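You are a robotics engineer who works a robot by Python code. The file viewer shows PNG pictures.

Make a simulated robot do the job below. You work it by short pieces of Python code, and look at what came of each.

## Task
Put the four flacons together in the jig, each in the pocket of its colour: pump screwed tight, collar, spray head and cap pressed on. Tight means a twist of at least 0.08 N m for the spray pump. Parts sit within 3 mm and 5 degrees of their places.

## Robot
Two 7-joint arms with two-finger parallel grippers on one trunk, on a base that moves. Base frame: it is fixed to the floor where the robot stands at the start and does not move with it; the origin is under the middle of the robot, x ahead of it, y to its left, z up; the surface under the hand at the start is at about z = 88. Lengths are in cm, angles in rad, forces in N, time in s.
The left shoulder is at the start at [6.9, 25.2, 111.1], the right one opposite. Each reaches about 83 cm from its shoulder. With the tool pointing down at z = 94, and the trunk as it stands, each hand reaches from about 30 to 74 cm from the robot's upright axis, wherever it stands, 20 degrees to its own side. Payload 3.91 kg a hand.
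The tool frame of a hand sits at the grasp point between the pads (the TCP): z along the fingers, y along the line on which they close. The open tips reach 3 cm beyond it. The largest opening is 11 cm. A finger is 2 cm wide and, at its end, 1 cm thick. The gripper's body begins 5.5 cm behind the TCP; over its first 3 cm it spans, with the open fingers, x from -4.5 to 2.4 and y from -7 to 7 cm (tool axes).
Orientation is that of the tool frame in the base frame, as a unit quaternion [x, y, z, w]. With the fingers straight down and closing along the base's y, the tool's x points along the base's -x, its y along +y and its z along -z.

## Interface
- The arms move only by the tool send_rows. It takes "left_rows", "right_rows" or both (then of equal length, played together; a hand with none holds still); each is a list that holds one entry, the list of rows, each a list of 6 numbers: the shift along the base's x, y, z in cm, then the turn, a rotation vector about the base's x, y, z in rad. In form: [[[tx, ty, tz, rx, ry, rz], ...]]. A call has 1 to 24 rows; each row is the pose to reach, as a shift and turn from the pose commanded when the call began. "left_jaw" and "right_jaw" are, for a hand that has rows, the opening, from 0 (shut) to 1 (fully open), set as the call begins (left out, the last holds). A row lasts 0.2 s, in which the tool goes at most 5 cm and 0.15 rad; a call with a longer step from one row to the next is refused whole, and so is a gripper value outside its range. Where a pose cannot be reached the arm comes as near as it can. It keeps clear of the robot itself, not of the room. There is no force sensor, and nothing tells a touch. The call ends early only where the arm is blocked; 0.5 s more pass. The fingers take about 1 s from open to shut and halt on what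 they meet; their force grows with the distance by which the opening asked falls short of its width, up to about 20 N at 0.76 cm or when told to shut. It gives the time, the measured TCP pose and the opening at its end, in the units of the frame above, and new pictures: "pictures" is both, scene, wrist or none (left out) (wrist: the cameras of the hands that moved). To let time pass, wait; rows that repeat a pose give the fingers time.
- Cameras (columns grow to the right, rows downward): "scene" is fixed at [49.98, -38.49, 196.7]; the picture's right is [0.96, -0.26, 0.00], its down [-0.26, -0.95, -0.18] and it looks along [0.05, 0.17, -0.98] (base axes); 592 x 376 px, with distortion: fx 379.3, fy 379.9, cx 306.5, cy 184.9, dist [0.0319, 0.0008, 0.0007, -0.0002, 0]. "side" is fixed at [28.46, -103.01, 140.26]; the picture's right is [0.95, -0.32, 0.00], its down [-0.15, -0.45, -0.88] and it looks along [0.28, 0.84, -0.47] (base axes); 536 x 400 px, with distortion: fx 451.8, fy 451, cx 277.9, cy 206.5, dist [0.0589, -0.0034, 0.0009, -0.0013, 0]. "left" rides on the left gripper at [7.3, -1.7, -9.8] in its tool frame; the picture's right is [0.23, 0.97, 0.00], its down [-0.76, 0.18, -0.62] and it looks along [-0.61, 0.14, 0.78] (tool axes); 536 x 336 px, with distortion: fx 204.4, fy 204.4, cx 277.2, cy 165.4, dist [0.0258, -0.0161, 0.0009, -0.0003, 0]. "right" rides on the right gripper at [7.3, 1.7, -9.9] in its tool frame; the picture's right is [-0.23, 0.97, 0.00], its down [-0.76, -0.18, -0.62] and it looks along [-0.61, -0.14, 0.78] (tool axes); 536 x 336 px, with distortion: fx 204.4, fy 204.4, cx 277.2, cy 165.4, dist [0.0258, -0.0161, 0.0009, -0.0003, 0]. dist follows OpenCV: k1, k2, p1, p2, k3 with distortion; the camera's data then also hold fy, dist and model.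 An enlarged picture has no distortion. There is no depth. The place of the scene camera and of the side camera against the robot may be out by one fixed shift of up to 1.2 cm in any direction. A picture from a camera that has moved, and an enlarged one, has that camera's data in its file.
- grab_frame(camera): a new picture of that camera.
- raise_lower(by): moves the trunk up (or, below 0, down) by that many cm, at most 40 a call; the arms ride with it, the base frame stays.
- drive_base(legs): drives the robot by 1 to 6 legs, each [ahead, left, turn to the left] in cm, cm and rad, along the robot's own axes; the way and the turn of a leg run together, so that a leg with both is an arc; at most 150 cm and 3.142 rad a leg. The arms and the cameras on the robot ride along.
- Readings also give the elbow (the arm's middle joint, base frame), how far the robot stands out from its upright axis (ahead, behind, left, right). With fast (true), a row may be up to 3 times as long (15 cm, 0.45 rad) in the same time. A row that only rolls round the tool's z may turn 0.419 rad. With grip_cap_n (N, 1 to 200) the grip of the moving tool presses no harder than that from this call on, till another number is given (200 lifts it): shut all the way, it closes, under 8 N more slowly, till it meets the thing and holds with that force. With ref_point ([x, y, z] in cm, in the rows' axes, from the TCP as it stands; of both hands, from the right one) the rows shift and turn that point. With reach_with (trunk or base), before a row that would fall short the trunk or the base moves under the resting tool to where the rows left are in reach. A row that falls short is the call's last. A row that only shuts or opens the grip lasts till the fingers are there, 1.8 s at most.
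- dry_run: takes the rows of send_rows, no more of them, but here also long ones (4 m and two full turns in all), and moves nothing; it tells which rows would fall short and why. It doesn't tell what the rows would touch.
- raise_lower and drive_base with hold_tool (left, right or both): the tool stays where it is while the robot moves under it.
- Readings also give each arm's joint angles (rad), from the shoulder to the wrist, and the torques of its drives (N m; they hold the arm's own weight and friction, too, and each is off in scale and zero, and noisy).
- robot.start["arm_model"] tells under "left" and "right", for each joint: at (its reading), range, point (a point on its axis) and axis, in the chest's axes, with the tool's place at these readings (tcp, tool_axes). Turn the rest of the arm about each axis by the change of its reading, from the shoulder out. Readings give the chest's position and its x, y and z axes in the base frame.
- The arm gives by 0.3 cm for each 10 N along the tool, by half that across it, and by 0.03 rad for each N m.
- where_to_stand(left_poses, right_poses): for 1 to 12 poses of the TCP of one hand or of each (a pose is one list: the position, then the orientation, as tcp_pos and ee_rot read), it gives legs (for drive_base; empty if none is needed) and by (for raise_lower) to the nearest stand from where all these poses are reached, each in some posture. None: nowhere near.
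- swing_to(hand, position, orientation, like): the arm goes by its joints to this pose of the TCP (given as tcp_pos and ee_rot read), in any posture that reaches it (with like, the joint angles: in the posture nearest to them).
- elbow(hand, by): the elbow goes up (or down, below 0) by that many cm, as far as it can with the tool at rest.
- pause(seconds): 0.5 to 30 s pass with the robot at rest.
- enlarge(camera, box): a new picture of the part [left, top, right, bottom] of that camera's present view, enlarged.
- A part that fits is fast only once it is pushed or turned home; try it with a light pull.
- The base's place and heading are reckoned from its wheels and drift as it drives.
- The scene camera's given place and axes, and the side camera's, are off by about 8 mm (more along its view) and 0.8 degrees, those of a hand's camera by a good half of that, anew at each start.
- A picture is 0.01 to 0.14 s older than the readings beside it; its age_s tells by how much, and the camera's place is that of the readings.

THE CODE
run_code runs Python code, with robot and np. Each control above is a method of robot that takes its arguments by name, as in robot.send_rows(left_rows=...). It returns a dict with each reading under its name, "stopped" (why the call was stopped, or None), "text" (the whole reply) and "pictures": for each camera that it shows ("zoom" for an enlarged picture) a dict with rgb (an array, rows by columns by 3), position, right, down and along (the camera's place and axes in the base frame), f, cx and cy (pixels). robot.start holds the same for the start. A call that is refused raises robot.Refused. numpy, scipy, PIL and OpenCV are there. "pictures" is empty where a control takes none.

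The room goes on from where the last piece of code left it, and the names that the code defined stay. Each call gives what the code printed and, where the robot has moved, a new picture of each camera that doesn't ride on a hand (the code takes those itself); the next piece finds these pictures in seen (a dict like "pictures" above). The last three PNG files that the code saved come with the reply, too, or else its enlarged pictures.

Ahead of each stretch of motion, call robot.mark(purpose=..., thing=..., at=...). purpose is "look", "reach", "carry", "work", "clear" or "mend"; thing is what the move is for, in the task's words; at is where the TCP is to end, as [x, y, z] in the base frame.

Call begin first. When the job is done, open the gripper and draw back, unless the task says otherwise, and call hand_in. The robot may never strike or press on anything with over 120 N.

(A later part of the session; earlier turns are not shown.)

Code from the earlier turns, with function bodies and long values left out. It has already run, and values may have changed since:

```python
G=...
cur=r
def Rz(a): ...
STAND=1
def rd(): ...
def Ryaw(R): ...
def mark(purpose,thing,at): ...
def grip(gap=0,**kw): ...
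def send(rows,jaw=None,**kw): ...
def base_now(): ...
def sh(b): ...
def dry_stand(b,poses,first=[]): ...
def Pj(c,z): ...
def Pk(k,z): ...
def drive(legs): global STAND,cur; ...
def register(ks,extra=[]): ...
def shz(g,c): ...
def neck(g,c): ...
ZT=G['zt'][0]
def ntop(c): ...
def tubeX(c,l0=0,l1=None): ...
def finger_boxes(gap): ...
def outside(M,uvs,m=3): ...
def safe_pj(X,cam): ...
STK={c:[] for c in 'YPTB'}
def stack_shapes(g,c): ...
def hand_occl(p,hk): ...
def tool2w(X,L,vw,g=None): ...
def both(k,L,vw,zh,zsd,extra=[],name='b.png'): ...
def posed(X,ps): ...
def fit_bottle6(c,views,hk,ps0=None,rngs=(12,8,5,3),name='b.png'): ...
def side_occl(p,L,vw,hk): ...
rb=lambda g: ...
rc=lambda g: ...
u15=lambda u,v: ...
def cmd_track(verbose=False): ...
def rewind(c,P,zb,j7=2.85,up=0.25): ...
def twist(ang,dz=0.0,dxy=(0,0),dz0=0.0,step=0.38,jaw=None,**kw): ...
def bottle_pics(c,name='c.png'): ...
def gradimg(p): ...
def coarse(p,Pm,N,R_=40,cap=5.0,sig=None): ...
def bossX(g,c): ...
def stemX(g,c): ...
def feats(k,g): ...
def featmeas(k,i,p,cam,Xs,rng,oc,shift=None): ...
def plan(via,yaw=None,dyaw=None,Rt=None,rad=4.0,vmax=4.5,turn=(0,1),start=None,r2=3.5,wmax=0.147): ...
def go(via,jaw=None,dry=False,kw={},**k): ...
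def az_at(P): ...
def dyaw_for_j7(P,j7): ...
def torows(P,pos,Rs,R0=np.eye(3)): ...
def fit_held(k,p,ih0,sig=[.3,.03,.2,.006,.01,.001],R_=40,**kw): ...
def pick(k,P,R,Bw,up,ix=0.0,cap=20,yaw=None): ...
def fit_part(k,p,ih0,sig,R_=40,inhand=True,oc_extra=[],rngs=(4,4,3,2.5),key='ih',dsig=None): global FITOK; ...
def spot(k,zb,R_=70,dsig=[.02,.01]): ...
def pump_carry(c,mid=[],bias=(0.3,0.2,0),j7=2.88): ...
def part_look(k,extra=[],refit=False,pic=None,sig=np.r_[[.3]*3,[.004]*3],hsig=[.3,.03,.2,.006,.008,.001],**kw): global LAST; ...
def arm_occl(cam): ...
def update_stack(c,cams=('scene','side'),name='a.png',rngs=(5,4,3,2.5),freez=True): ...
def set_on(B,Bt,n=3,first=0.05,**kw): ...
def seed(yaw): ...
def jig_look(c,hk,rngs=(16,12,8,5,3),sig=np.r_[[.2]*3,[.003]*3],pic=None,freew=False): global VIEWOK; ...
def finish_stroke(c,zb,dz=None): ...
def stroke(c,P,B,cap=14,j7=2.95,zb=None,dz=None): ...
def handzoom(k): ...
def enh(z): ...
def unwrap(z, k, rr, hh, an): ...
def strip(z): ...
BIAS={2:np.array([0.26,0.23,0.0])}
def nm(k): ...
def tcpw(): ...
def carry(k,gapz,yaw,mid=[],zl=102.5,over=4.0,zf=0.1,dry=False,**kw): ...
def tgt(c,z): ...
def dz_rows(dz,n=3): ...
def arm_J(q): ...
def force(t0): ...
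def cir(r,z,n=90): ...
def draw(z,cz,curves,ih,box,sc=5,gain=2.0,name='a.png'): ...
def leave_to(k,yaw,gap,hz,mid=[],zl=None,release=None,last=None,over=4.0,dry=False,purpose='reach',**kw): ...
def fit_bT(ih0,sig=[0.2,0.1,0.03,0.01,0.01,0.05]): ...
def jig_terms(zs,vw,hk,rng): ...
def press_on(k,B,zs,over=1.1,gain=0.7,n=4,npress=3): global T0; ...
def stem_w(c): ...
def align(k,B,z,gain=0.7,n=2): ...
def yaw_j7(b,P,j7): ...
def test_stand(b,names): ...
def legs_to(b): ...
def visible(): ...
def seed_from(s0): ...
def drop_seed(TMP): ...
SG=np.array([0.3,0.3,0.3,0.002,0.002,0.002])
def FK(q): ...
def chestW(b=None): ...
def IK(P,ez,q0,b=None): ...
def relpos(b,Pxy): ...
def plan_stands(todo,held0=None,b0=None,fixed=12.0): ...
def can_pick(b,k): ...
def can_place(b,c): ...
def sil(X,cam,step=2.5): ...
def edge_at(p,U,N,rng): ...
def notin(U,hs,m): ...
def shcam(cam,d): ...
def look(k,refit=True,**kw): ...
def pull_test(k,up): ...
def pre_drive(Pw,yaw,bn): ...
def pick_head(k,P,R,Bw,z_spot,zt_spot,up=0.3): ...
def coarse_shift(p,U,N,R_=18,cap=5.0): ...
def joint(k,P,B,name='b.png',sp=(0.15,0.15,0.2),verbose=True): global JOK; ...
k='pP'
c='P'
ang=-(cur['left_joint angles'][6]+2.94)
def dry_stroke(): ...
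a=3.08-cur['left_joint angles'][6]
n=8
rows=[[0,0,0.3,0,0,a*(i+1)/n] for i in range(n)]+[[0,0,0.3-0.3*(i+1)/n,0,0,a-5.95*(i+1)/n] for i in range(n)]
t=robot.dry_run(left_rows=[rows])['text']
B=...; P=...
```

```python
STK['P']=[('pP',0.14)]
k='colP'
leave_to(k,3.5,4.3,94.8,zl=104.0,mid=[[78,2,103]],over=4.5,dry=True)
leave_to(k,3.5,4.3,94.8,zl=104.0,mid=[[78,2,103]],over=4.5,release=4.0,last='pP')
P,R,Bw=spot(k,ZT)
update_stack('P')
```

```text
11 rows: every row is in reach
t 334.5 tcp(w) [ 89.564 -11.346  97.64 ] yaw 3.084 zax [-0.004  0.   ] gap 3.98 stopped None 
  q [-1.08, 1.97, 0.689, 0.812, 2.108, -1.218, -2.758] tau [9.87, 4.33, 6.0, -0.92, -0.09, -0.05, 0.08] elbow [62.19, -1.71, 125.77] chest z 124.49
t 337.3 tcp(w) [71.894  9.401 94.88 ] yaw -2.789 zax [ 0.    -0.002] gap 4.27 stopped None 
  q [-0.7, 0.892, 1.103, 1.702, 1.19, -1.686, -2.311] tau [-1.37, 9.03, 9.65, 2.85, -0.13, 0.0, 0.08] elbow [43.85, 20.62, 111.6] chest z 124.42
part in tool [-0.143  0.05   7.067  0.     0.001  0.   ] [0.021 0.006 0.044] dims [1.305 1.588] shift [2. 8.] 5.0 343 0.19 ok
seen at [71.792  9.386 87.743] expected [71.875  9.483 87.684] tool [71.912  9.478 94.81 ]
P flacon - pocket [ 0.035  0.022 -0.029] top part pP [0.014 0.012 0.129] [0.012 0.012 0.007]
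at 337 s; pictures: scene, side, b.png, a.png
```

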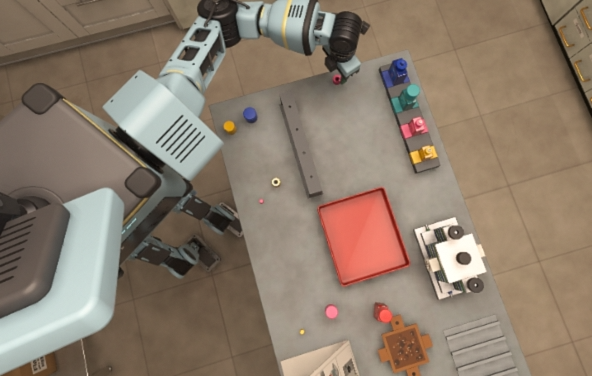

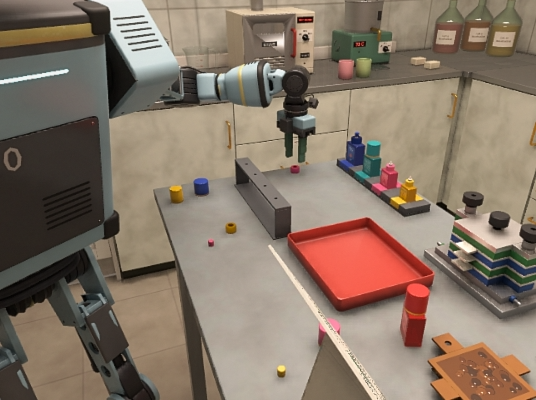

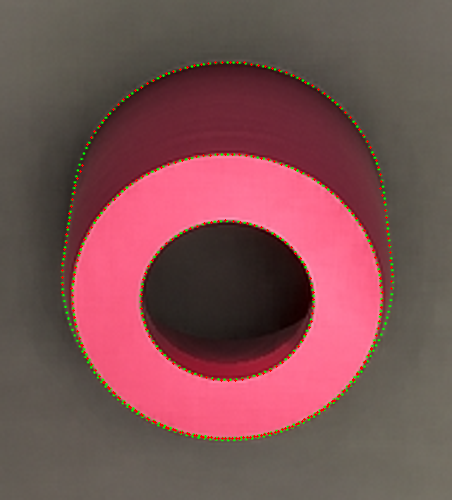

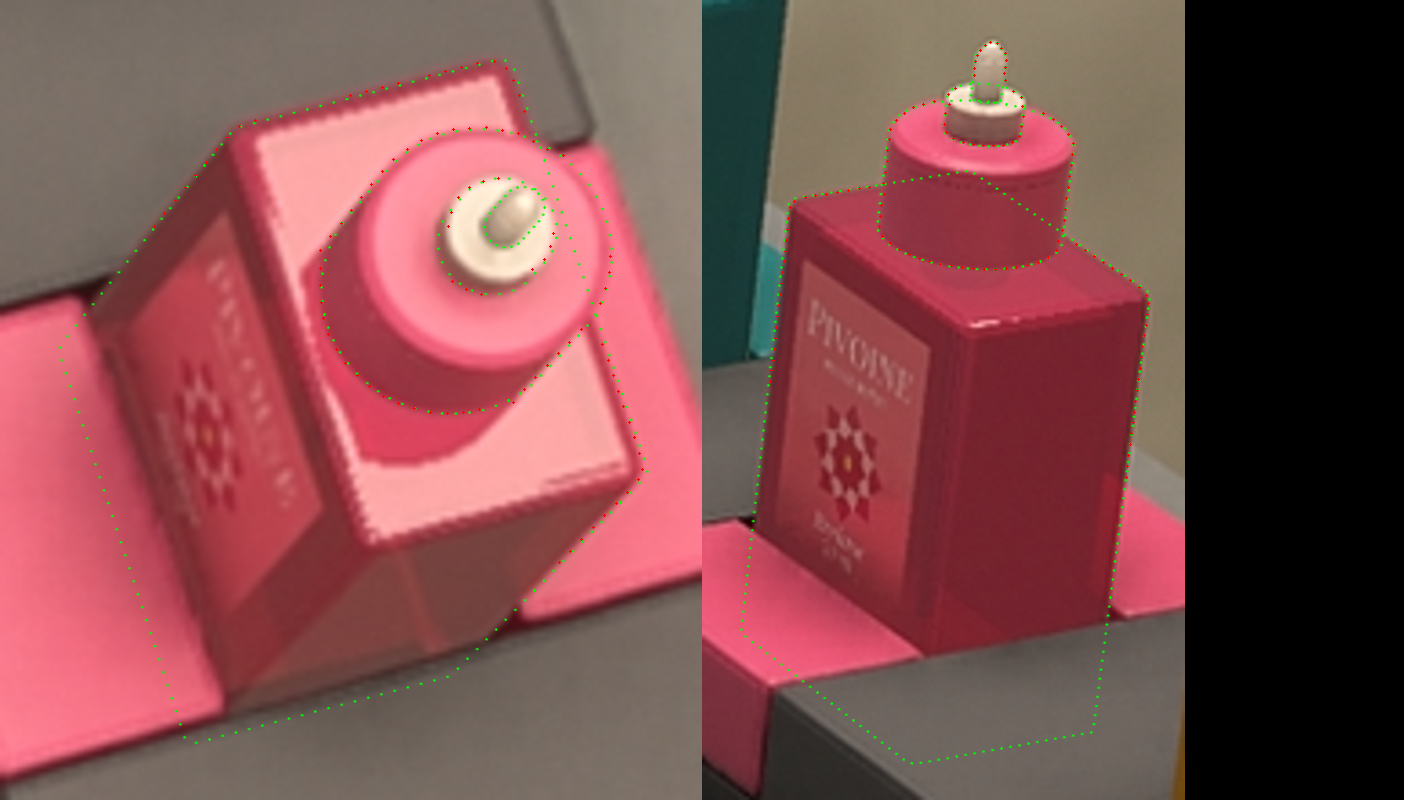

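```python
assert FITOK
pick(k,P,R,Bw,0.5,ix=0.0,cap=20); assert FITOK and cur['left_finger_gap']>2.2
BIAS[4]=np.array([0.25,0.12,-0.05])
kw_=dict(over=4.5,zl=99,mid=[[80,-5,104]],turn=(0.2,0.85))
carry(k,0.13+1.3+0.5,3.5,dry=True,**kw_)
carry(k,0.13+1.3+0.5,3.5,**kw_)
P,B,Ro=look(k,sig=SG)
```

```text
t 338.3 tcp(w) [71.842  9.49  91.1  ] yaw -2.789 zax [ 0.    -0.002] gap 4.27 stopped None 
  q [-0.674, 0.876, 1.004, 1.663, 1.157, -1.597, -2.325] tau [-1.04, 8.93, 9.63, 2.91, -0.13, -0.01, 0.0] elbow [43.46, 20.56, 110.56] chest z 124.42
t 338.9 tcp(w) [71.842  9.49  91.11 ] yaw -2.789 zax [ 0.    -0.002] gap 2.52 stopped None 
  q [-0.674, 0.874, 1.004, 1.663, 1.157, -1.597, -2.323] tau [-1.12, 9.15, 9.77, 3.06, -0.1, -0.05, 0.03] elbow [43.46, 20.56, 110.56] chest z 124.42
part in tool [-0.022  0.014  3.311 -0.001  0.006  0.   ] [0.01  0.005 0.015] dims [1.305 1.588] shift [-1.  8.] 4.4 285 0.24 ok
[[ 71.84   9.49  99.  ]
 [ 80.    -5.   104.  ]
 [ 89.61 -11.43 103.83]
 [ 89.61 -11.43  99.33]]
12 rows: every row is in reach
[[ 71.84   9.49  99.  ]
 [ 80.    -5.   104.  ]
 [ 89.61 -11.43 103.83]
 [ 89.61 -11.43  99.33]]
t 341.8 tcp(w) [ 89.588 -11.576  99.57 ] yaw -2.779 zax [-0.     0.002] gap 2.52 stopped None 
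  q [-0.974, 1.951, 0.661, 0.859, 2.061, -1.257, -2.304] tau [8.89, 5.28, 6.81, -1.25, -0.03, 0.01, 0.02] elbow [61.85, -1.22, 126.74] chest z 124.19
v138 [ 0.091 -0.416 -0.267 -0.007 -0.004 -0.003] seed [ 0.069 -0.351 -0.217] inliers 186 193 ok [('jlB', 19, 0.05), ('jrT', 31, 0.19), ('jrP', 68, 0.22), ('jlY', 8, 0.68), ('jrY', 71, 0.07), ('qY', 58, 0.43), ('qP', 43, 0.39), ('qT', 58, 0.34)]
part in tool [-0.034  0.013  3.315 -0.002  0.005  0.   ] [0.01  0.005 0.015] dims [1.305 1.588] shift [-1.  0.] 4.3 270 0.22 ok
tool [ 89.743 -11.493  99.431] yaw -2.7784 | part bottom [ 89.68  -11.509  96.117] axis [ 0.007 -0.006] yaw -2.7785 | target - part [0.162 0.183]
bottom above shoulder 2.079
joint: coarse [1. 0.] shift [-0.033 -0.002 -0.083] +- [0.004 0.004 0.008] side [ 0.012 -0.017] [('h', 52, 0.1), ('p', 73, 0.15), ('s', 71, 0.29), ('s', 42, 0.38)] ok
   target - part [0.194 0.185] bottom above shoulder 1.996
view/fit ok (np.True_, np.True_)
at 342 s; pictures: scene, side, c.png, b.png
```

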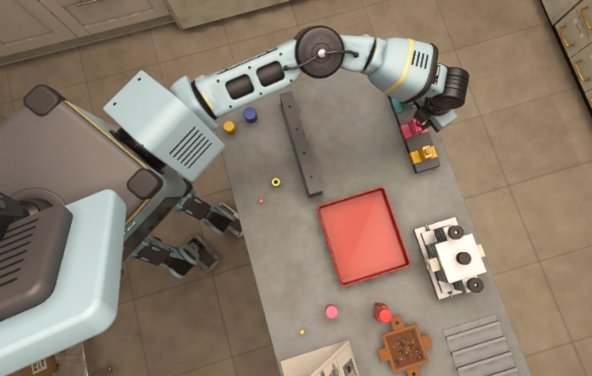

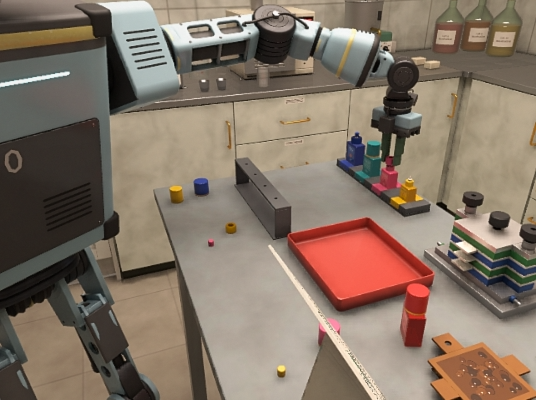

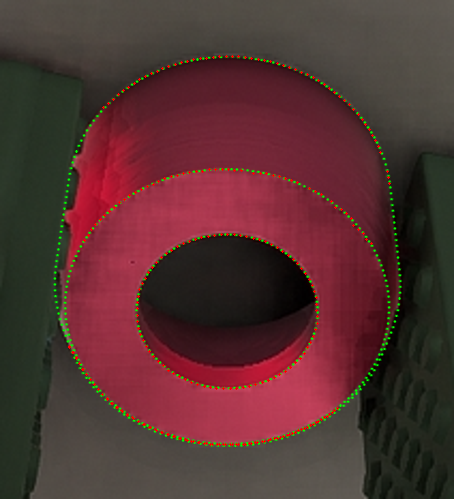

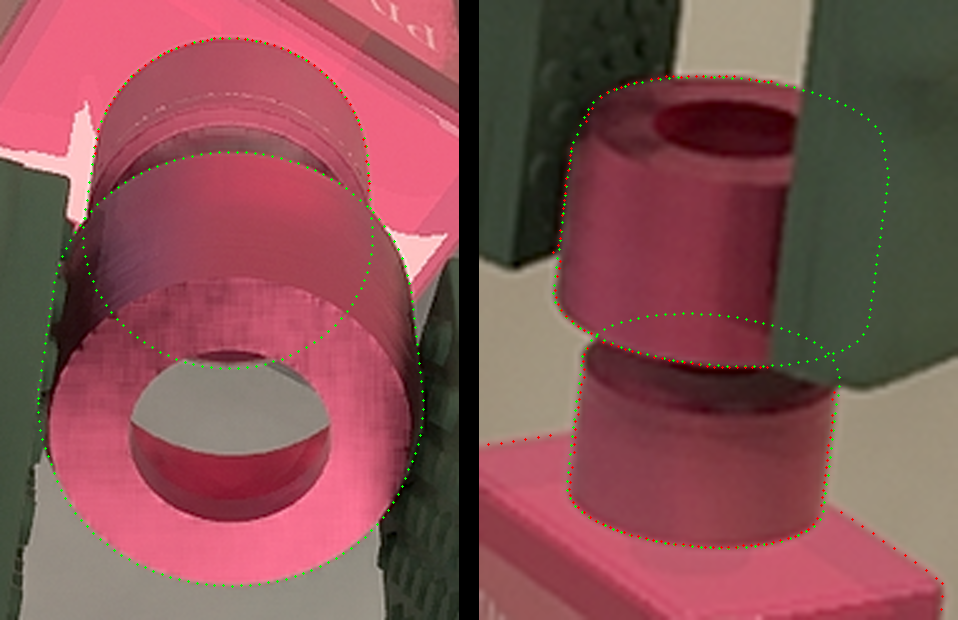

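```python
align(k,B,1.68,gain=0.6)
P,B,Ro=look(k,sig=SG)
```

```text
t 342.4 tcp(w) [ 89.627 -11.565  99.08 ] yaw -2.779 zax [-0.002  0.002] gap 2.52 stopped None 
  q [-0.997, 1.958, 0.667, 0.838, 2.075, -1.251, -2.32] tau [9.49, 5.08, 6.56, -1.21, -0.01, 0.08, 0.03] elbow [62.15, -1.44, 126.45] chest z 124.19
v139 [ 0.03  -0.334 -0.146 -0.008 -0.005 -0.006] seed [ 0.075 -0.367 -0.23 ] inliers 191 204 ok [('jlB', 18, 0.07), ('jrT', 43, 0.21), ('jrP', 68, 0.17), ('jlY', 7, 1.02), ('jrY', 72, 0.08), ('qY', 51, 0.51), ('qP', 34, 0.26), ('qT', 62, 0.3)]
part in tool [-0.03   0.015  3.31  -0.001  0.005  0.   ] [0.009 0.005 0.014] dims [1.305 1.588] shift [0. 0.] 4.1 301 0.23 ok
tool [ 89.95  -11.276  99.003] yaw -2.778 | part bottom [ 89.881 -11.29   95.694] axis [ 0.009 -0.006] yaw -2.7781 | target - part [-0.04  -0.036]
bottom above shoulder 1.657
joint: coarse [1. 0.] shift [-0.048  0.001 -0.085] +- [0.004 0.004 0.007] side [-0.006 -0.017] [('h', 52, 0.08), ('p', 76, 0.18), ('s', 54, 0.1), ('s', 33, 0.47)] ok
   target - part [ 0.008 -0.037] bottom above shoulder 1.572
view/fit ok (np.True_, np.True_)
at 342 s; pictures: scene, side, b.png
```

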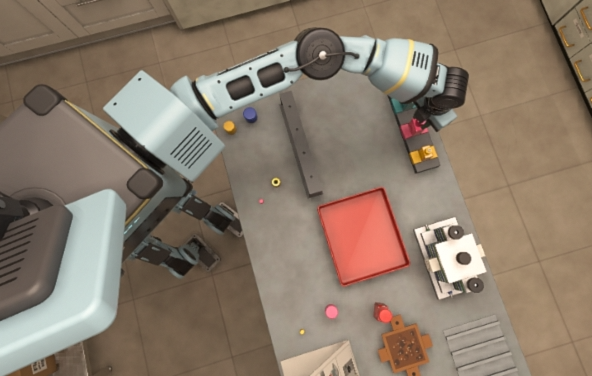

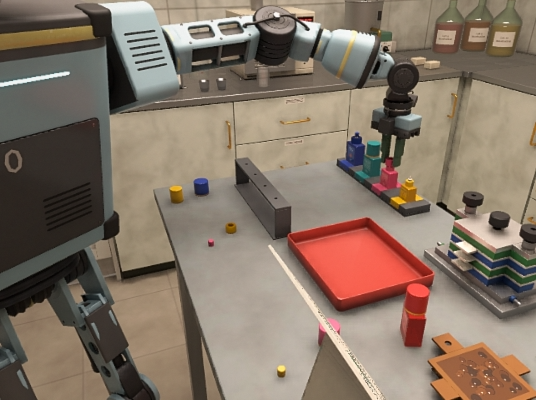

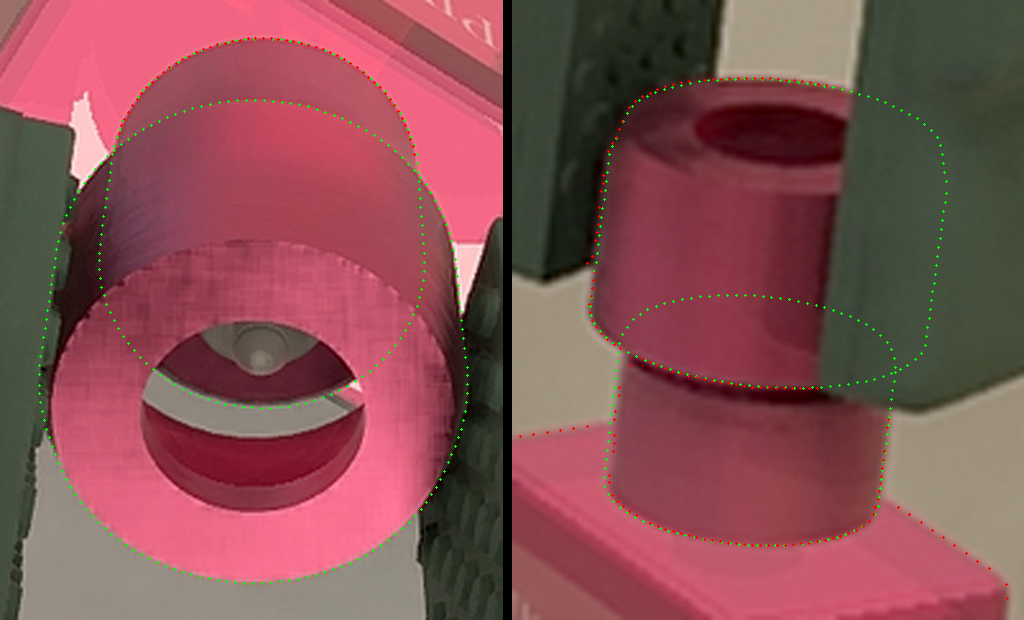

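```python
press_on(k,B,0.13,over=1.05,gain=0.4)
P,B,Ro=part_look(k,refit=True,sig=SG); print(VIEWOK,FITOK)
```

```text
t 344.2 tcp(w) [ 89.546 -11.486  97.6  ] yaw -2.779 zax [0.006 0.001] gap 2.52 stopped None 
  q [-1.07, 1.984, 0.651, 0.805, 2.138, -1.201, -2.344] tau [3.52, 2.45, 1.41, 1.4, 0.4, -0.18, 0.11] elbow [61.82, -2.2, 126.03] chest z 124.45
force est [-1.3  0.6 15.7] by j1,j3 13.5 21.4
v140 [ 0.131 -0.362 -0.201 -0.007 -0.004 -0.004] seed [ 0.066 -0.361 -0.213] inliers 192 205 ok [('jlB', 18, 0.06), ('jrT', 44, 0.22), ('jrP', 69, 0.15), ('jlY', 6, 1.02), ('jrY', 73, 0.2), ('qY', 50, 0.88), ('qP', 18, 0.61), ('qT', 61, 0.42)]
part in tool [-0.021  0.016  3.272 -0.001  0.005  0.   ] [0.008 0.005 0.013] dims [1.305 1.588] shift [0. 0.] 4.2 328 0.21 ok
tool [ 89.848 -11.344  97.517] yaw -2.7774 | part bottom [ 89.822 -11.363  94.245] axis [-0.001 -0.004] yaw -2.7775 | target - part [0.019 0.038]
bottom above shoulder 0.207
True True
at 344 s; pictures: scene, side, b.png
```

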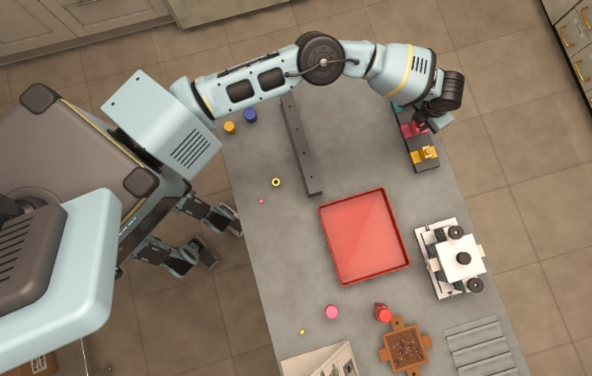

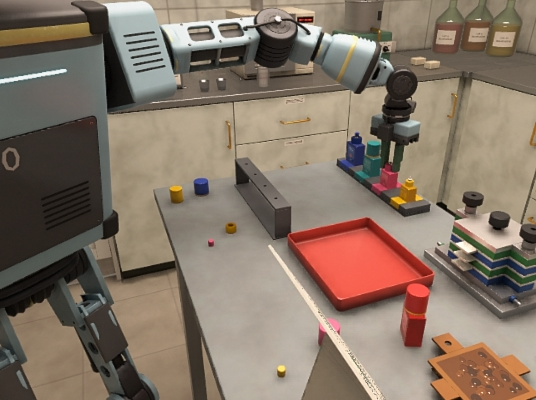

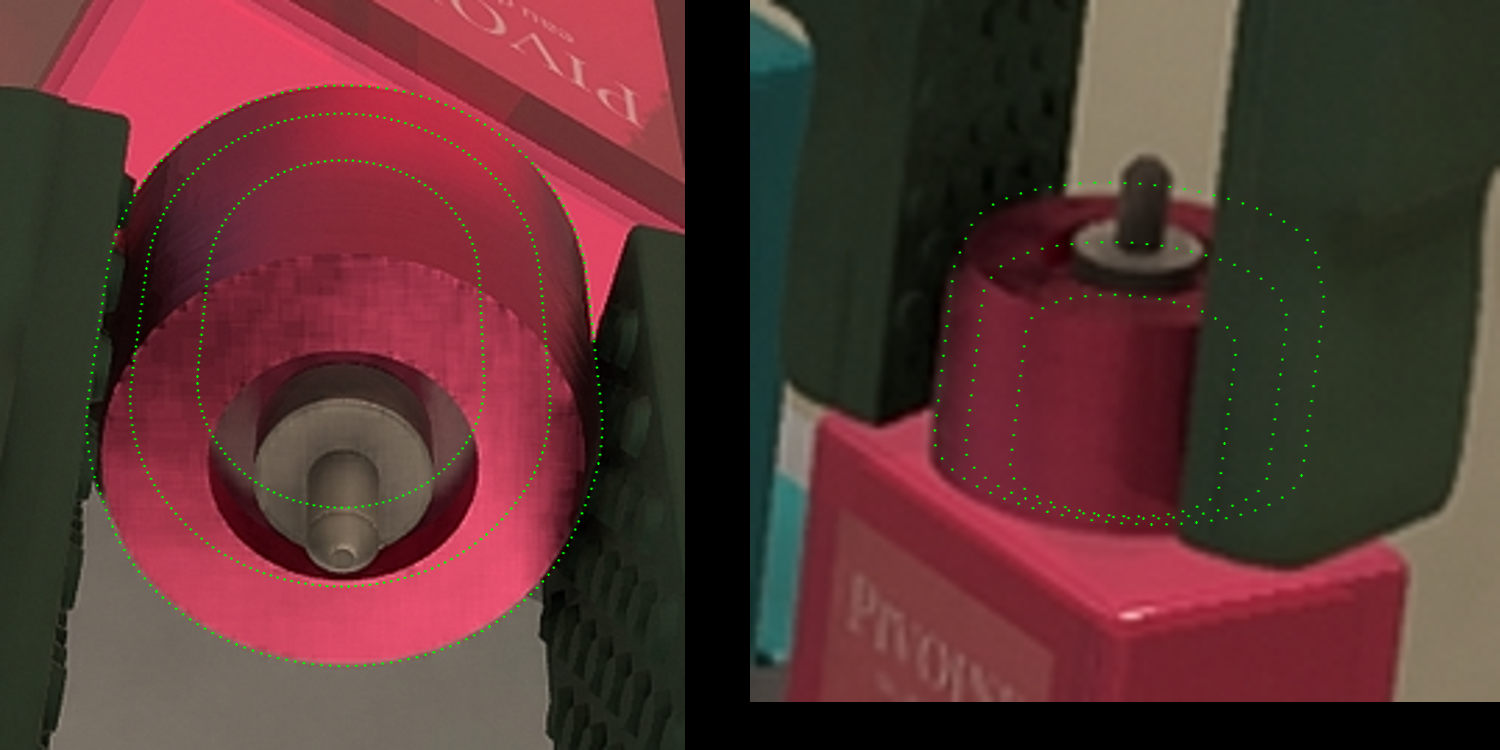

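```python
rise=pull_test(k,1.33)
def seq(b,items):
    b=np.array(b); poses=[]; names=[]
    for n,P_,j7 in items: poses.append((np.array(P_,float),yaw_j7(b,P_,j7))); names.append(n)
    t=dry_stand(b,poses); print(np.round(b,2),np.round(sh(b),1),names,'\n   ',t[:260])
up=lambda: ('up',tcpw()+[0,0,6],-2.2)
def rel(b,Pw):   # the present hand pose as it would ride along to stand b
    b0=base_now(); return Rz(b[2]-b0[2])@(np.array(Pw)-np.r_[b0[:2],0])+np.r_[b[0],b[1],0]
b=(11.2,-13.5,-0.8)
seq(b,[('up',rel(b,tcpw()+[0,0,6]),-2.2),('mid',(52,-24,101),-1.5),('hPh',Pk('hP',94.5),-1.3),('hP',Pk('hP',91),-1.3),('hPh',Pk('hP',95),-1.3),('mid',(52,-24,102),-1.5),('jP',Pj('P',104),-1.6),('jP',Pj('P',99),-1.6)])
seq(b,[('up',rel(b,tcpw()+[0,0,6]),-2.2),('mid',(54,-20,102),-1.5),('colYh',Pk('colY',94.8),-1.3),('colY',Pk('colY',91),-1.3),('colYh',Pk('colY',95),-1.3),('mid',(54,-20,102),-1.5)])
for b in [(10.8,-29.5,-1.03),(11.2,-33,-0.95)]:
    seq(b,[('up',rel(b,tcpw()+[0,0,6]),-2.2),('jY',Pj('Y',97),-2),('jY',Pj('Y',104),-2),('m',(60,2,103),-2),('capBh',Pk('capB',96.5),-2),('capB',Pk('capB',92),-2),('capBh',Pk('capB',97),-2),('m',(60,6,105),-2),('jB',Pj('B',105),-2),('jB',Pj('B',99.5),-2)])
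    seq(b,[('up',rel(b,tcpw()+[0,0,6]),-2.2),('m',(55,-50,101),-1.5),('hYh',Pk('hY',95),-1),('hY',Pk('hY',91),-1),('m',(50,-50,101),-1.5),('capP',Pk('capP',92),-1),('m',(60,-45,103),-1.5),('jP',Pj('P',98),-2)])
b=(11.2,-40,-0.8)
seq(b,[('up',rel(b,tcpw()+[0,0,6]),-2.2),('m',(55,0,103),-2),('capYh',Pk('capY',96.5),-2),('capY',Pk('capY',92),-2),('capYh',Pk('capY',98),-2),('m',(55,0,103),-2),('jY',Pj('Y',104),-2),('jY',Pj('Y',97),-2)])
```

```text
t 345.2 tcp(w) [ 89.647 -11.555  97.83 ] yaw -2.779 zax [-0.002 -0.   ] gap 2.52 stopped None 
  q [-1.044, 1.977, 0.646, 0.819, 2.126, -1.215, -2.337] tau [9.87, 4.83, 5.71, -1.05, -0.14, -0.06, 0.19] elbow [62.19, -1.85, 126.27] chest z 124.37
force est [ 1.3  0.1 -0.5] by j1,j3 -0.9 3.5
tool rose 0.23
[ 11.2 -13.5  -0.8] [30.9  2.4] ['up', 'mid', 'hPh', 'hP', 'hPh', 'mid', 'jP', 'jP'] 
    left hand would fall short: row 4 (row 4: joint 1, 2 at its end (1 is at the shoulder); short by 1.3 cm and 0.0 rad; another posture of the arm reaches the last pose; with reach_with the robot looks for a place from which the rows are in reach)
[ 11.2 -13.5  -0.8] [30.9  2.4] ['up', 'mid', 'colYh', 'colY', 'colYh', 'mid'] 
    every row is in reach
[ 10.8  -29.5   -1.03] [ 33.6 -18.5] ['up', 'jY', 'jY', 'm', 'capBh', 'capB', 'capBh', 'm', 'jB', 'jB'] 
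    left hand would fall short: row 5 (row 5: the arm would meet the robot's body; short by 0.5 cm and 0.017 rad; another posture of the arm reaches the last pose; with reach_with the robot looks for a place from which the rows are in reach)
[ 10.8  -29.5   -1.03] [ 33.6 -18.5] ['up', 'm', 'hYh', 'hY', 'm', 'capP', 'm', 'jP'] 
    left hand would fall short: row 3, 4 (row 3: joint 1, 2 at its end (1 is at the shoulder); short by 2.3 cm and 0.035 rad; another posture of the arm reaches the last pose; with reach_with the robot looks for a place from which the rows are in reach)
[ 11.2  -33.    -0.95] [ 33.  -20.2] ['up', 'jY', 'jY', 'm', 'capBh', 'capB', 'capBh', 'm', 'jB', 'jB'] 
    every row is in reach
[ 11.2  -33.    -0.95] [ 33.  -20.2] ['up', 'm', 'hYh', 'hY', 'm', 'capP', 'm', 'jP'] 
    left hand would fall short: row 3, 4, 5 (row 3: joint 1, 2 at its end (1 is at the shoulder); short by 3.2 cm and 0.035 rad; another posture of the arm reaches the last pose; with reach_with the robot looks for a place from which the rows are in reach)
[ 11.2 -40.   -0.8] [ 30.9 -24.1] ['up', 'm', 'capYh', 'capY', 'capYh', 'm', 'jY', 'jY'] 
    every row is in reach
at 345 s; pictures: scene, side, c.png
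```

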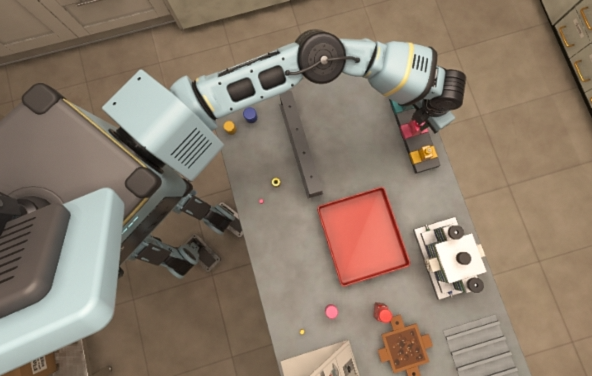

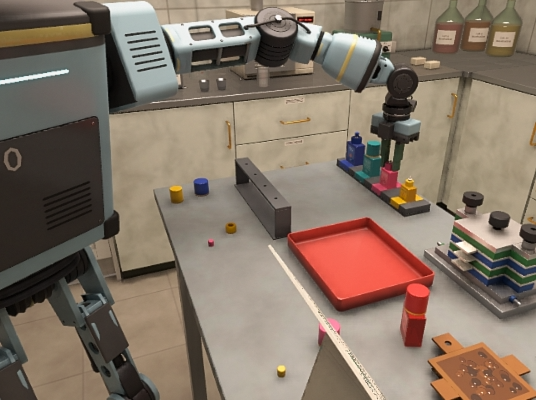

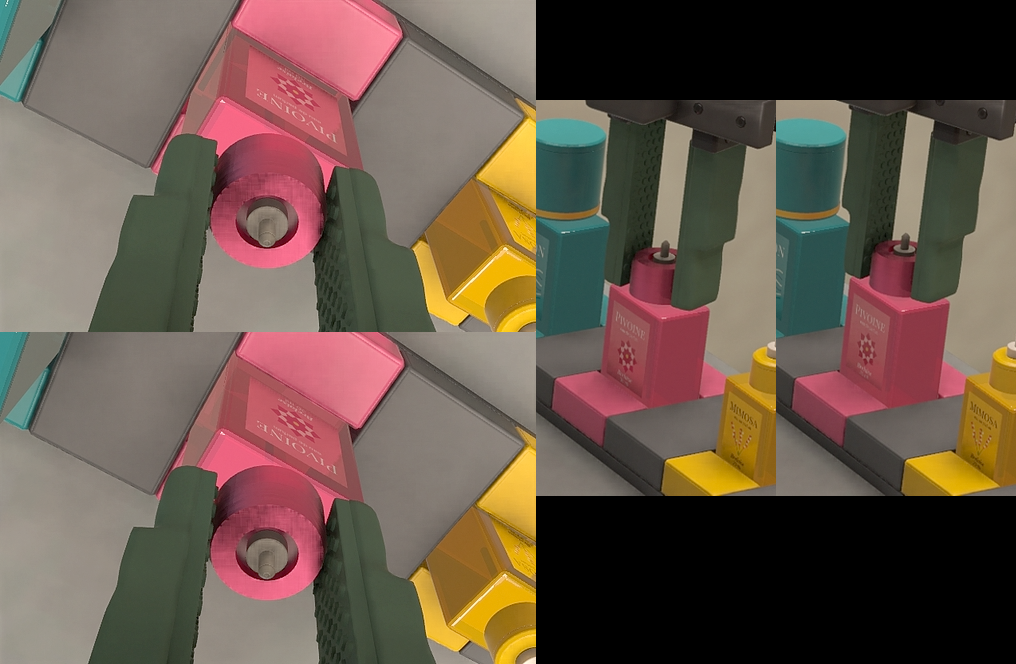

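```python
send(dz_rows(-0.36,2))
STK['P'].append(('colP',0.13))
bn=(11.2,-13.5,-0.8); k='hP'
H,yw=pre_drive(Pk(k,94.4),2.5,bn); print(H,yw)
P0=tcpw()
VIAS={'a':[[P0[0],P0[1],103.0],[64,-10,101],[52,-24,100.5],[43,-31,97],list(H)],
      'b':[[P0[0],P0[1],103.0],[70,-6,101],[58,-12,100.5],[51,-25,100],[43,-31,96.5],list(H)],
      'c':[[P0[0],P0[1],103.0],[66,-16,101],[52,-27,100.5],[43,-32,96.5],list(H)]}
for n,via in VIAS.items():
    print(n,end=' '); go(via+[[H[0],H[1],91.0]],yaw=yw,turn=(0.3,0.95),dry=True)
```

```text
t 345.9 tcp(w) [ 89.586 -11.456  97.63 ] yaw -2.777 zax [0.002 0.   ] gap 2.52 stopped None 
  q [-1.047, 1.976, 0.644, 0.826, 2.124, -1.204, -2.33] tau [9.39, 5.13, 5.85, -0.87, 0.18, -0.5, 0.14] elbow [62.32, -1.84, 126.06] chest z 124.39
[ 35.563 -31.514  94.4  ] 2.351757984497272
a 19 rows: left hand would fall short: row 18, 19 (row 18: joint 1, 2 at its end (1 is at the shoulder); short by 0.8 cm and 0.0 rad; another posture of the arm reaches the last pose; with reach_with the robot looks for a place from which the rows are in reach)
b 19 rows: every row is in reach
c 18 rows: left hand would fall short: row 17, 18 (row 17: joint 1, 2 at its end (1 is at the shoulder); short by 0.8 cm and 0.0 rad; another posture of the arm reaches the last pose; with reach_with the robot looks for a place from which the rows are in reach)
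at 346 s; pictures: scene, side
```

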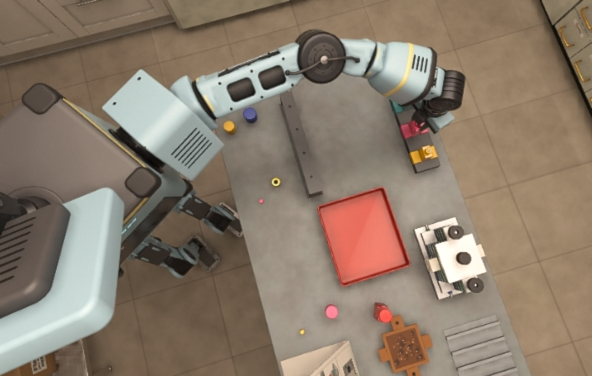

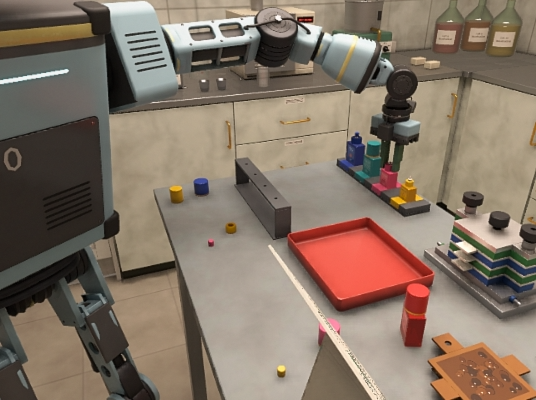

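```python
via=[[P0[0],P0[1],103.0],[70,-6,101.8],[58,-12,101.3],[51,-25,100.8],[43,-31,96.8],list(H)]
go(via+[[H[0],H[1],91.0]],yaw=yw,turn=(0.3,0.95),dry=True)
go(via,yaw=yw,turn=(0.3,0.95),vmax=4.0,dry=True)
```

```text
19 rows: every row is in reach
21 rows: every row is in reach
at 346 s; pictures: scene, side
```

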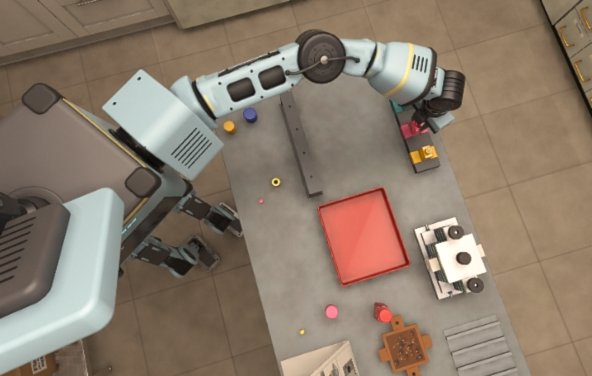

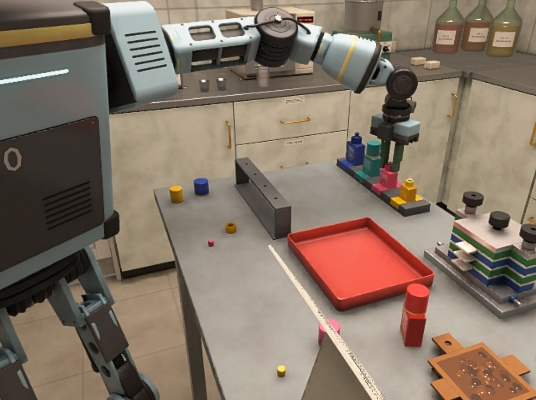

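```python
mark('clear','pink collar',[P0[0],P0[1],103]); grip(4.0); assert cur['left_finger_gap']>3.6
mark('reach','pink spray head',list(Pk(k,ZT+3.4)))
go(via,yaw=yw,turn=(0.3,0.95),jaw=3.8)
update_stack('P')
print(legs_to(bn))
```

```text
t 346.6 tcp(w) [ 89.395 -11.439  97.41 ] yaw -2.777 zax [0.002 0.   ] gap 4.03 stopped None 
  q [-1.042, 1.97, 0.641, 0.836, 2.119, -1.201, -2.325] tau [8.47, 5.24, 6.48, -0.96, 0.06, -0.18, 0.05] elbow [62.27, -1.58, 125.95] chest z 124.38
t 350.9 tcp(w) [ 35.616 -31.633  94.48 ] yaw 2.348 zax [-0.002  0.001] gap 3.86 stopped None 
  q [-1.089, 2.545, 0.876, 2.436, 1.279, -1.058, -1.143] tau [9.56, -0.02, 7.25, 2.04, -0.08, -0.06, 0.08] elbow [59.1, -20.73, 129.47] chest z 124.33
P flacon - pocket [-0.018  0.021 -0.024] top part colP [0.001 0.03  0.151] [0.011 0.012 0.006]
[[-2.409995385034003, 6.8286497902352155, 0.0], [0.0, 0.0, 0.1482420155027282]]
at 351 s; pictures: scene, side, a.png
```

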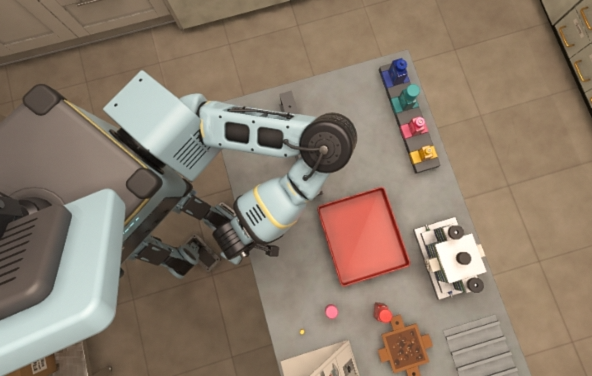

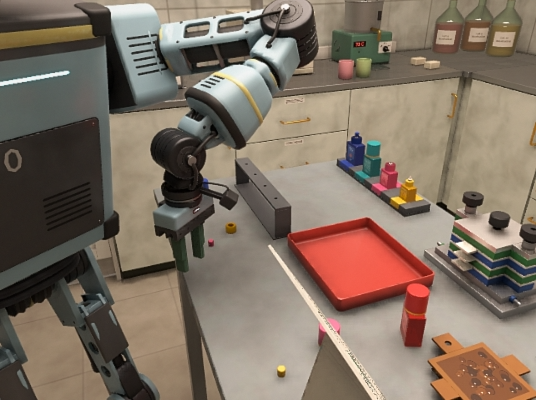

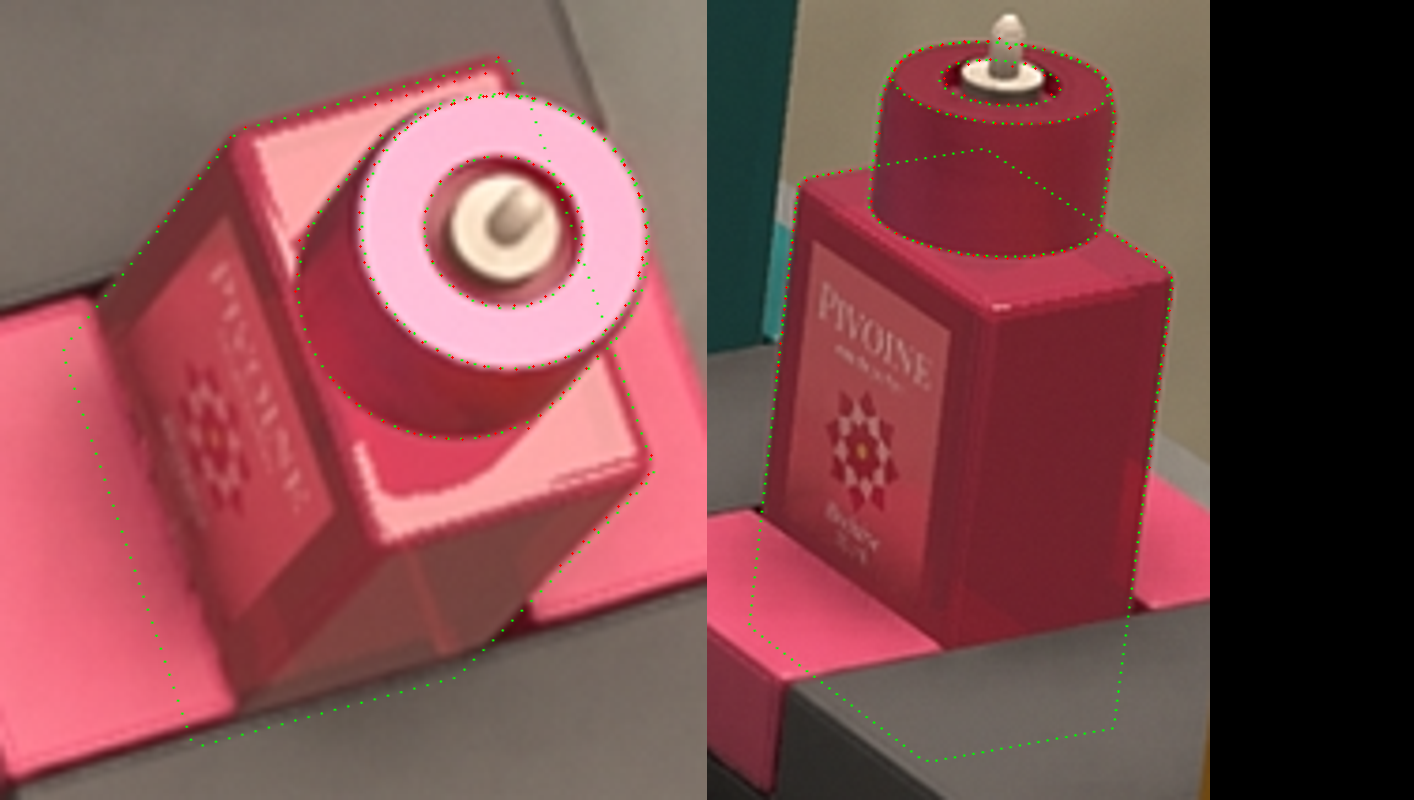

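```python
P0=tcpw()
print(robot.dry_run(left_rows=[[[0,0,-1.2,0,0,0],[0,0,-2.4,0,0,0],[0,0,-3.5,0,0,0]]])['text'])
for b in [(11.2,-13.5,-0.8),(10.6,-12.0,-0.86),(9.8,-10.6,-0.92),(9.0,-9.5,-0.98)]:
    b=np.array(b); print(b,np.round(sh(b),1),'leg',round(np.hypot(b[0]-38,b[1]-6),1),[np.round(relpos(b,G[x]),2) for x in ('hP','colY','qP','qY')])
    yw_=Ryaw(rd()[1])+b[2]-base_now()[2]
    print('   ',dry_stand(b,[(Pk('hP',94.4),yw_),(Pk('hP',92.5),yw_),(Pk('hP',90.9),yw_)])[:150])
```

```text
left hand would fall short: row 3 (row 3: joint 1, 2 at its end (1 is at the shoulder); short by 0.9 cm and 0.0 rad; another posture of the arm reaches the last pose; with reach_with the robot looks for a place from which the rows are in reach)
[ 11.2 -13.5  -0.8] [30.9  2.4] leg 33.1 [array([25.78, -0.36]), array([24.89, -0.09]), array([60.49,  0.57]), array([63.28,  0.45])]
    left hand would fall short: row 3 (row 3: joint 1, 2 at its end (1 is at the shoulder); short by 1.0 cm and 0.0 rad; another posture of the arm reache
[ 10.6  -12.    -0.86] [31.2  2.7] leg 32.8 [array([25.92, -0.32]), array([24.92, -0.05]), array([60.25,  0.63]), array([63.08,  0.5 ])]
    every row is in reach
[  9.8  -10.6   -0.92] [31.2  2.8] leg 32.7 [array([26.04, -0.26]), array([25.  ,  0.01]), array([60.23,  0.68]), array([63.09,  0.56])]
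    every row is in reach
[ 9.   -9.5  -0.98] [31.2  2.6] leg 32.9 [array([25.85, -0.2 ]), array([24.86,  0.08]), array([60.22,  0.75]), array([63.05,  0.62])]
    every row is in reach
at 351 s; pictures: scene, side
```

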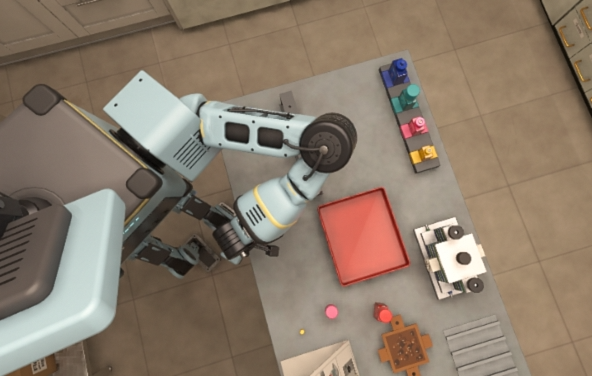

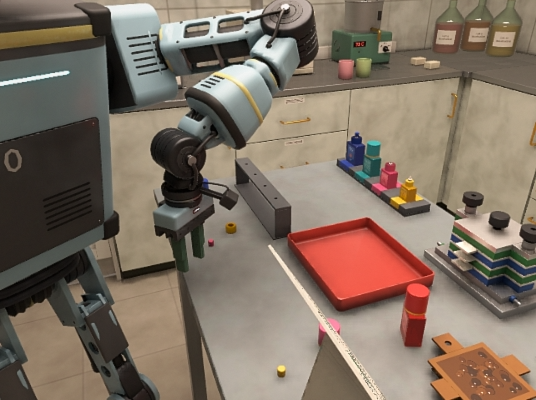

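```python
bn=(9.5,-10.3,base_now()[2])
lg=legs_to(bn)[:1]; print(lg)
drive(lg); print(STAND,base_now(),sh(base_now()))
LOOSE=['colY','hP','hY','capY','capB','capP']
visible()
```

```text
[[-6.000939367260316, 7.313542888260561, 0.0]]
t 352.6 tcp(w) [ 38.127 -22.139  94.62 ] yaw 2.351 zax [-0.001 -0.002] gap 3.86 stopped None 
  q [-1.087, 2.545, 0.874, 2.436, 1.279, -1.056, -1.145] tau [9.6, 0.06, 6.91, 2.37, -0.14, -0.01, 0.03] elbow [61.56, -11.2, 129.37] chest z 124.31
[10.02, -9.76, -0.965] None
5 [10.048 -9.908 -0.948] [31.862  2.918]
at 353 s; pictures: scene, side, a.png
```

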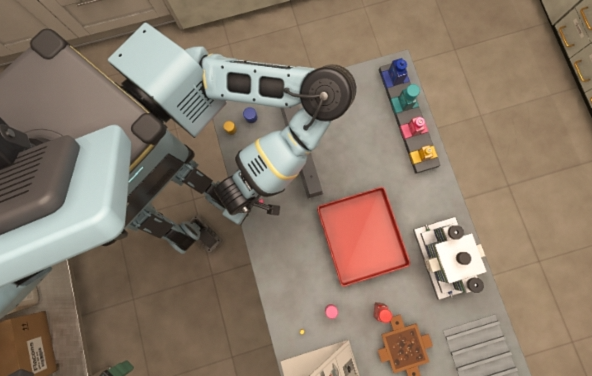

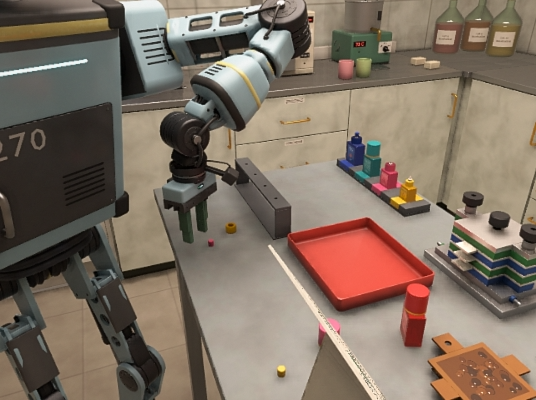

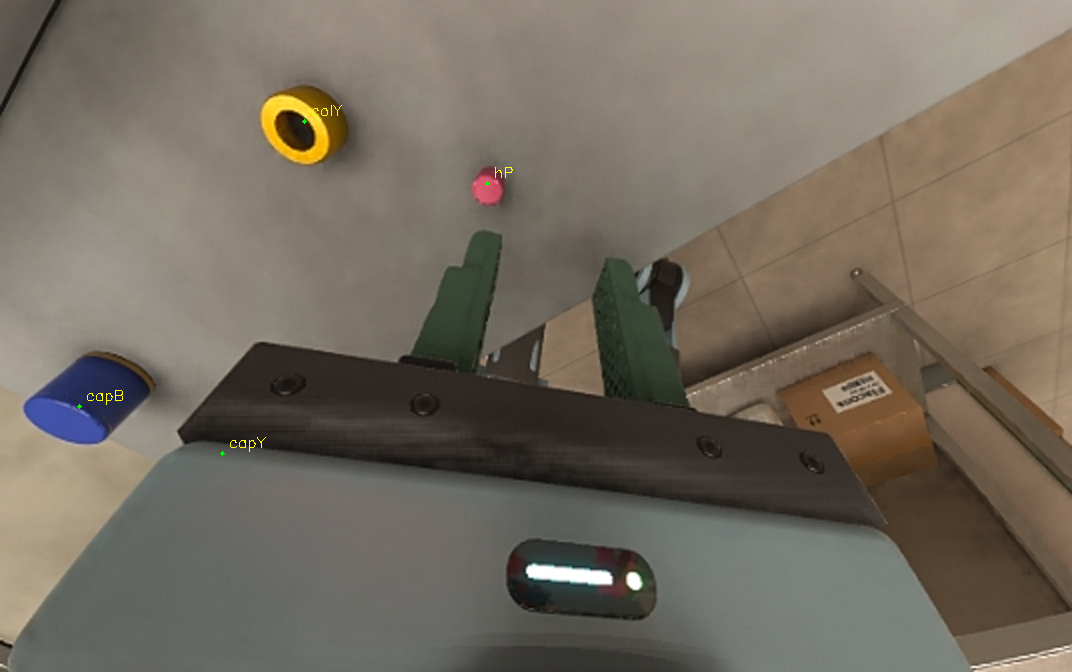

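```python
register(['colY','hP','capB']); print(base_now(),[np.round(relpos(base_now(),G[x]),2) for x in ('hP','colY','qP')])
H=Pk(k,94.0)
go([list(H)],yaw=2.45,vmax=2.0,jaw=3.2)
P,R,Bw=spot(k,ZT); z_spot=G['sp'][2]; zt_spot=tcpw()[2]
print(robot.dry_run(left_rows=[[[0,0,-1.2,0,0,0],[0,0,-2.4,0,0,0],[0,0,-3.2,0,0,0]]])['text'])
```

```text
drift [0.272 0.58  0.019] [array([-0.5,  0.1]), array([-0.3,  0.4]), array([ 1.6, -2.9])]
w5 [0.26  0.631 0.017] [-0.    -0.027  0.034  0.002  0.001  0.   ] [('colY', 151, 0.2), ('hP', 109, 0.23), ('capB', 185, 0.16)]
[ 10.196 -10.004  -0.948] [array([25.76, -0.26]), array([24.55,  0.01]), array([59.5 ,  0.71])]
t 353.5 tcp(w) [ 41.152 -21.504  94.01 ] yaw 2.449 zax [0. 0.] gap 3.24 stopped None 
  q [-1.066, 2.438, 0.813, 2.428, 1.264, -1.037, -1.161] tau [9.43, 1.57, 6.91, 1.9, -0.13, -0.03, 0.11] elbow [63.11, -7.89, 129.21] chest z 124.3
part in tool [-0.086 -0.14   6.292 -0.002  0.001  0.   ] [0.032 0.007 0.068] dims [0.603 1.221] shift [2. 3.] 4.9 105 0.15 ok
seen at [ 41.118 -21.235  87.695] expected [ 41.166 -21.234  87.684] tool [ 41.106 -21.388  93.988]
every row is in reach
at 354 s; pictures: scene, side, b.png
```

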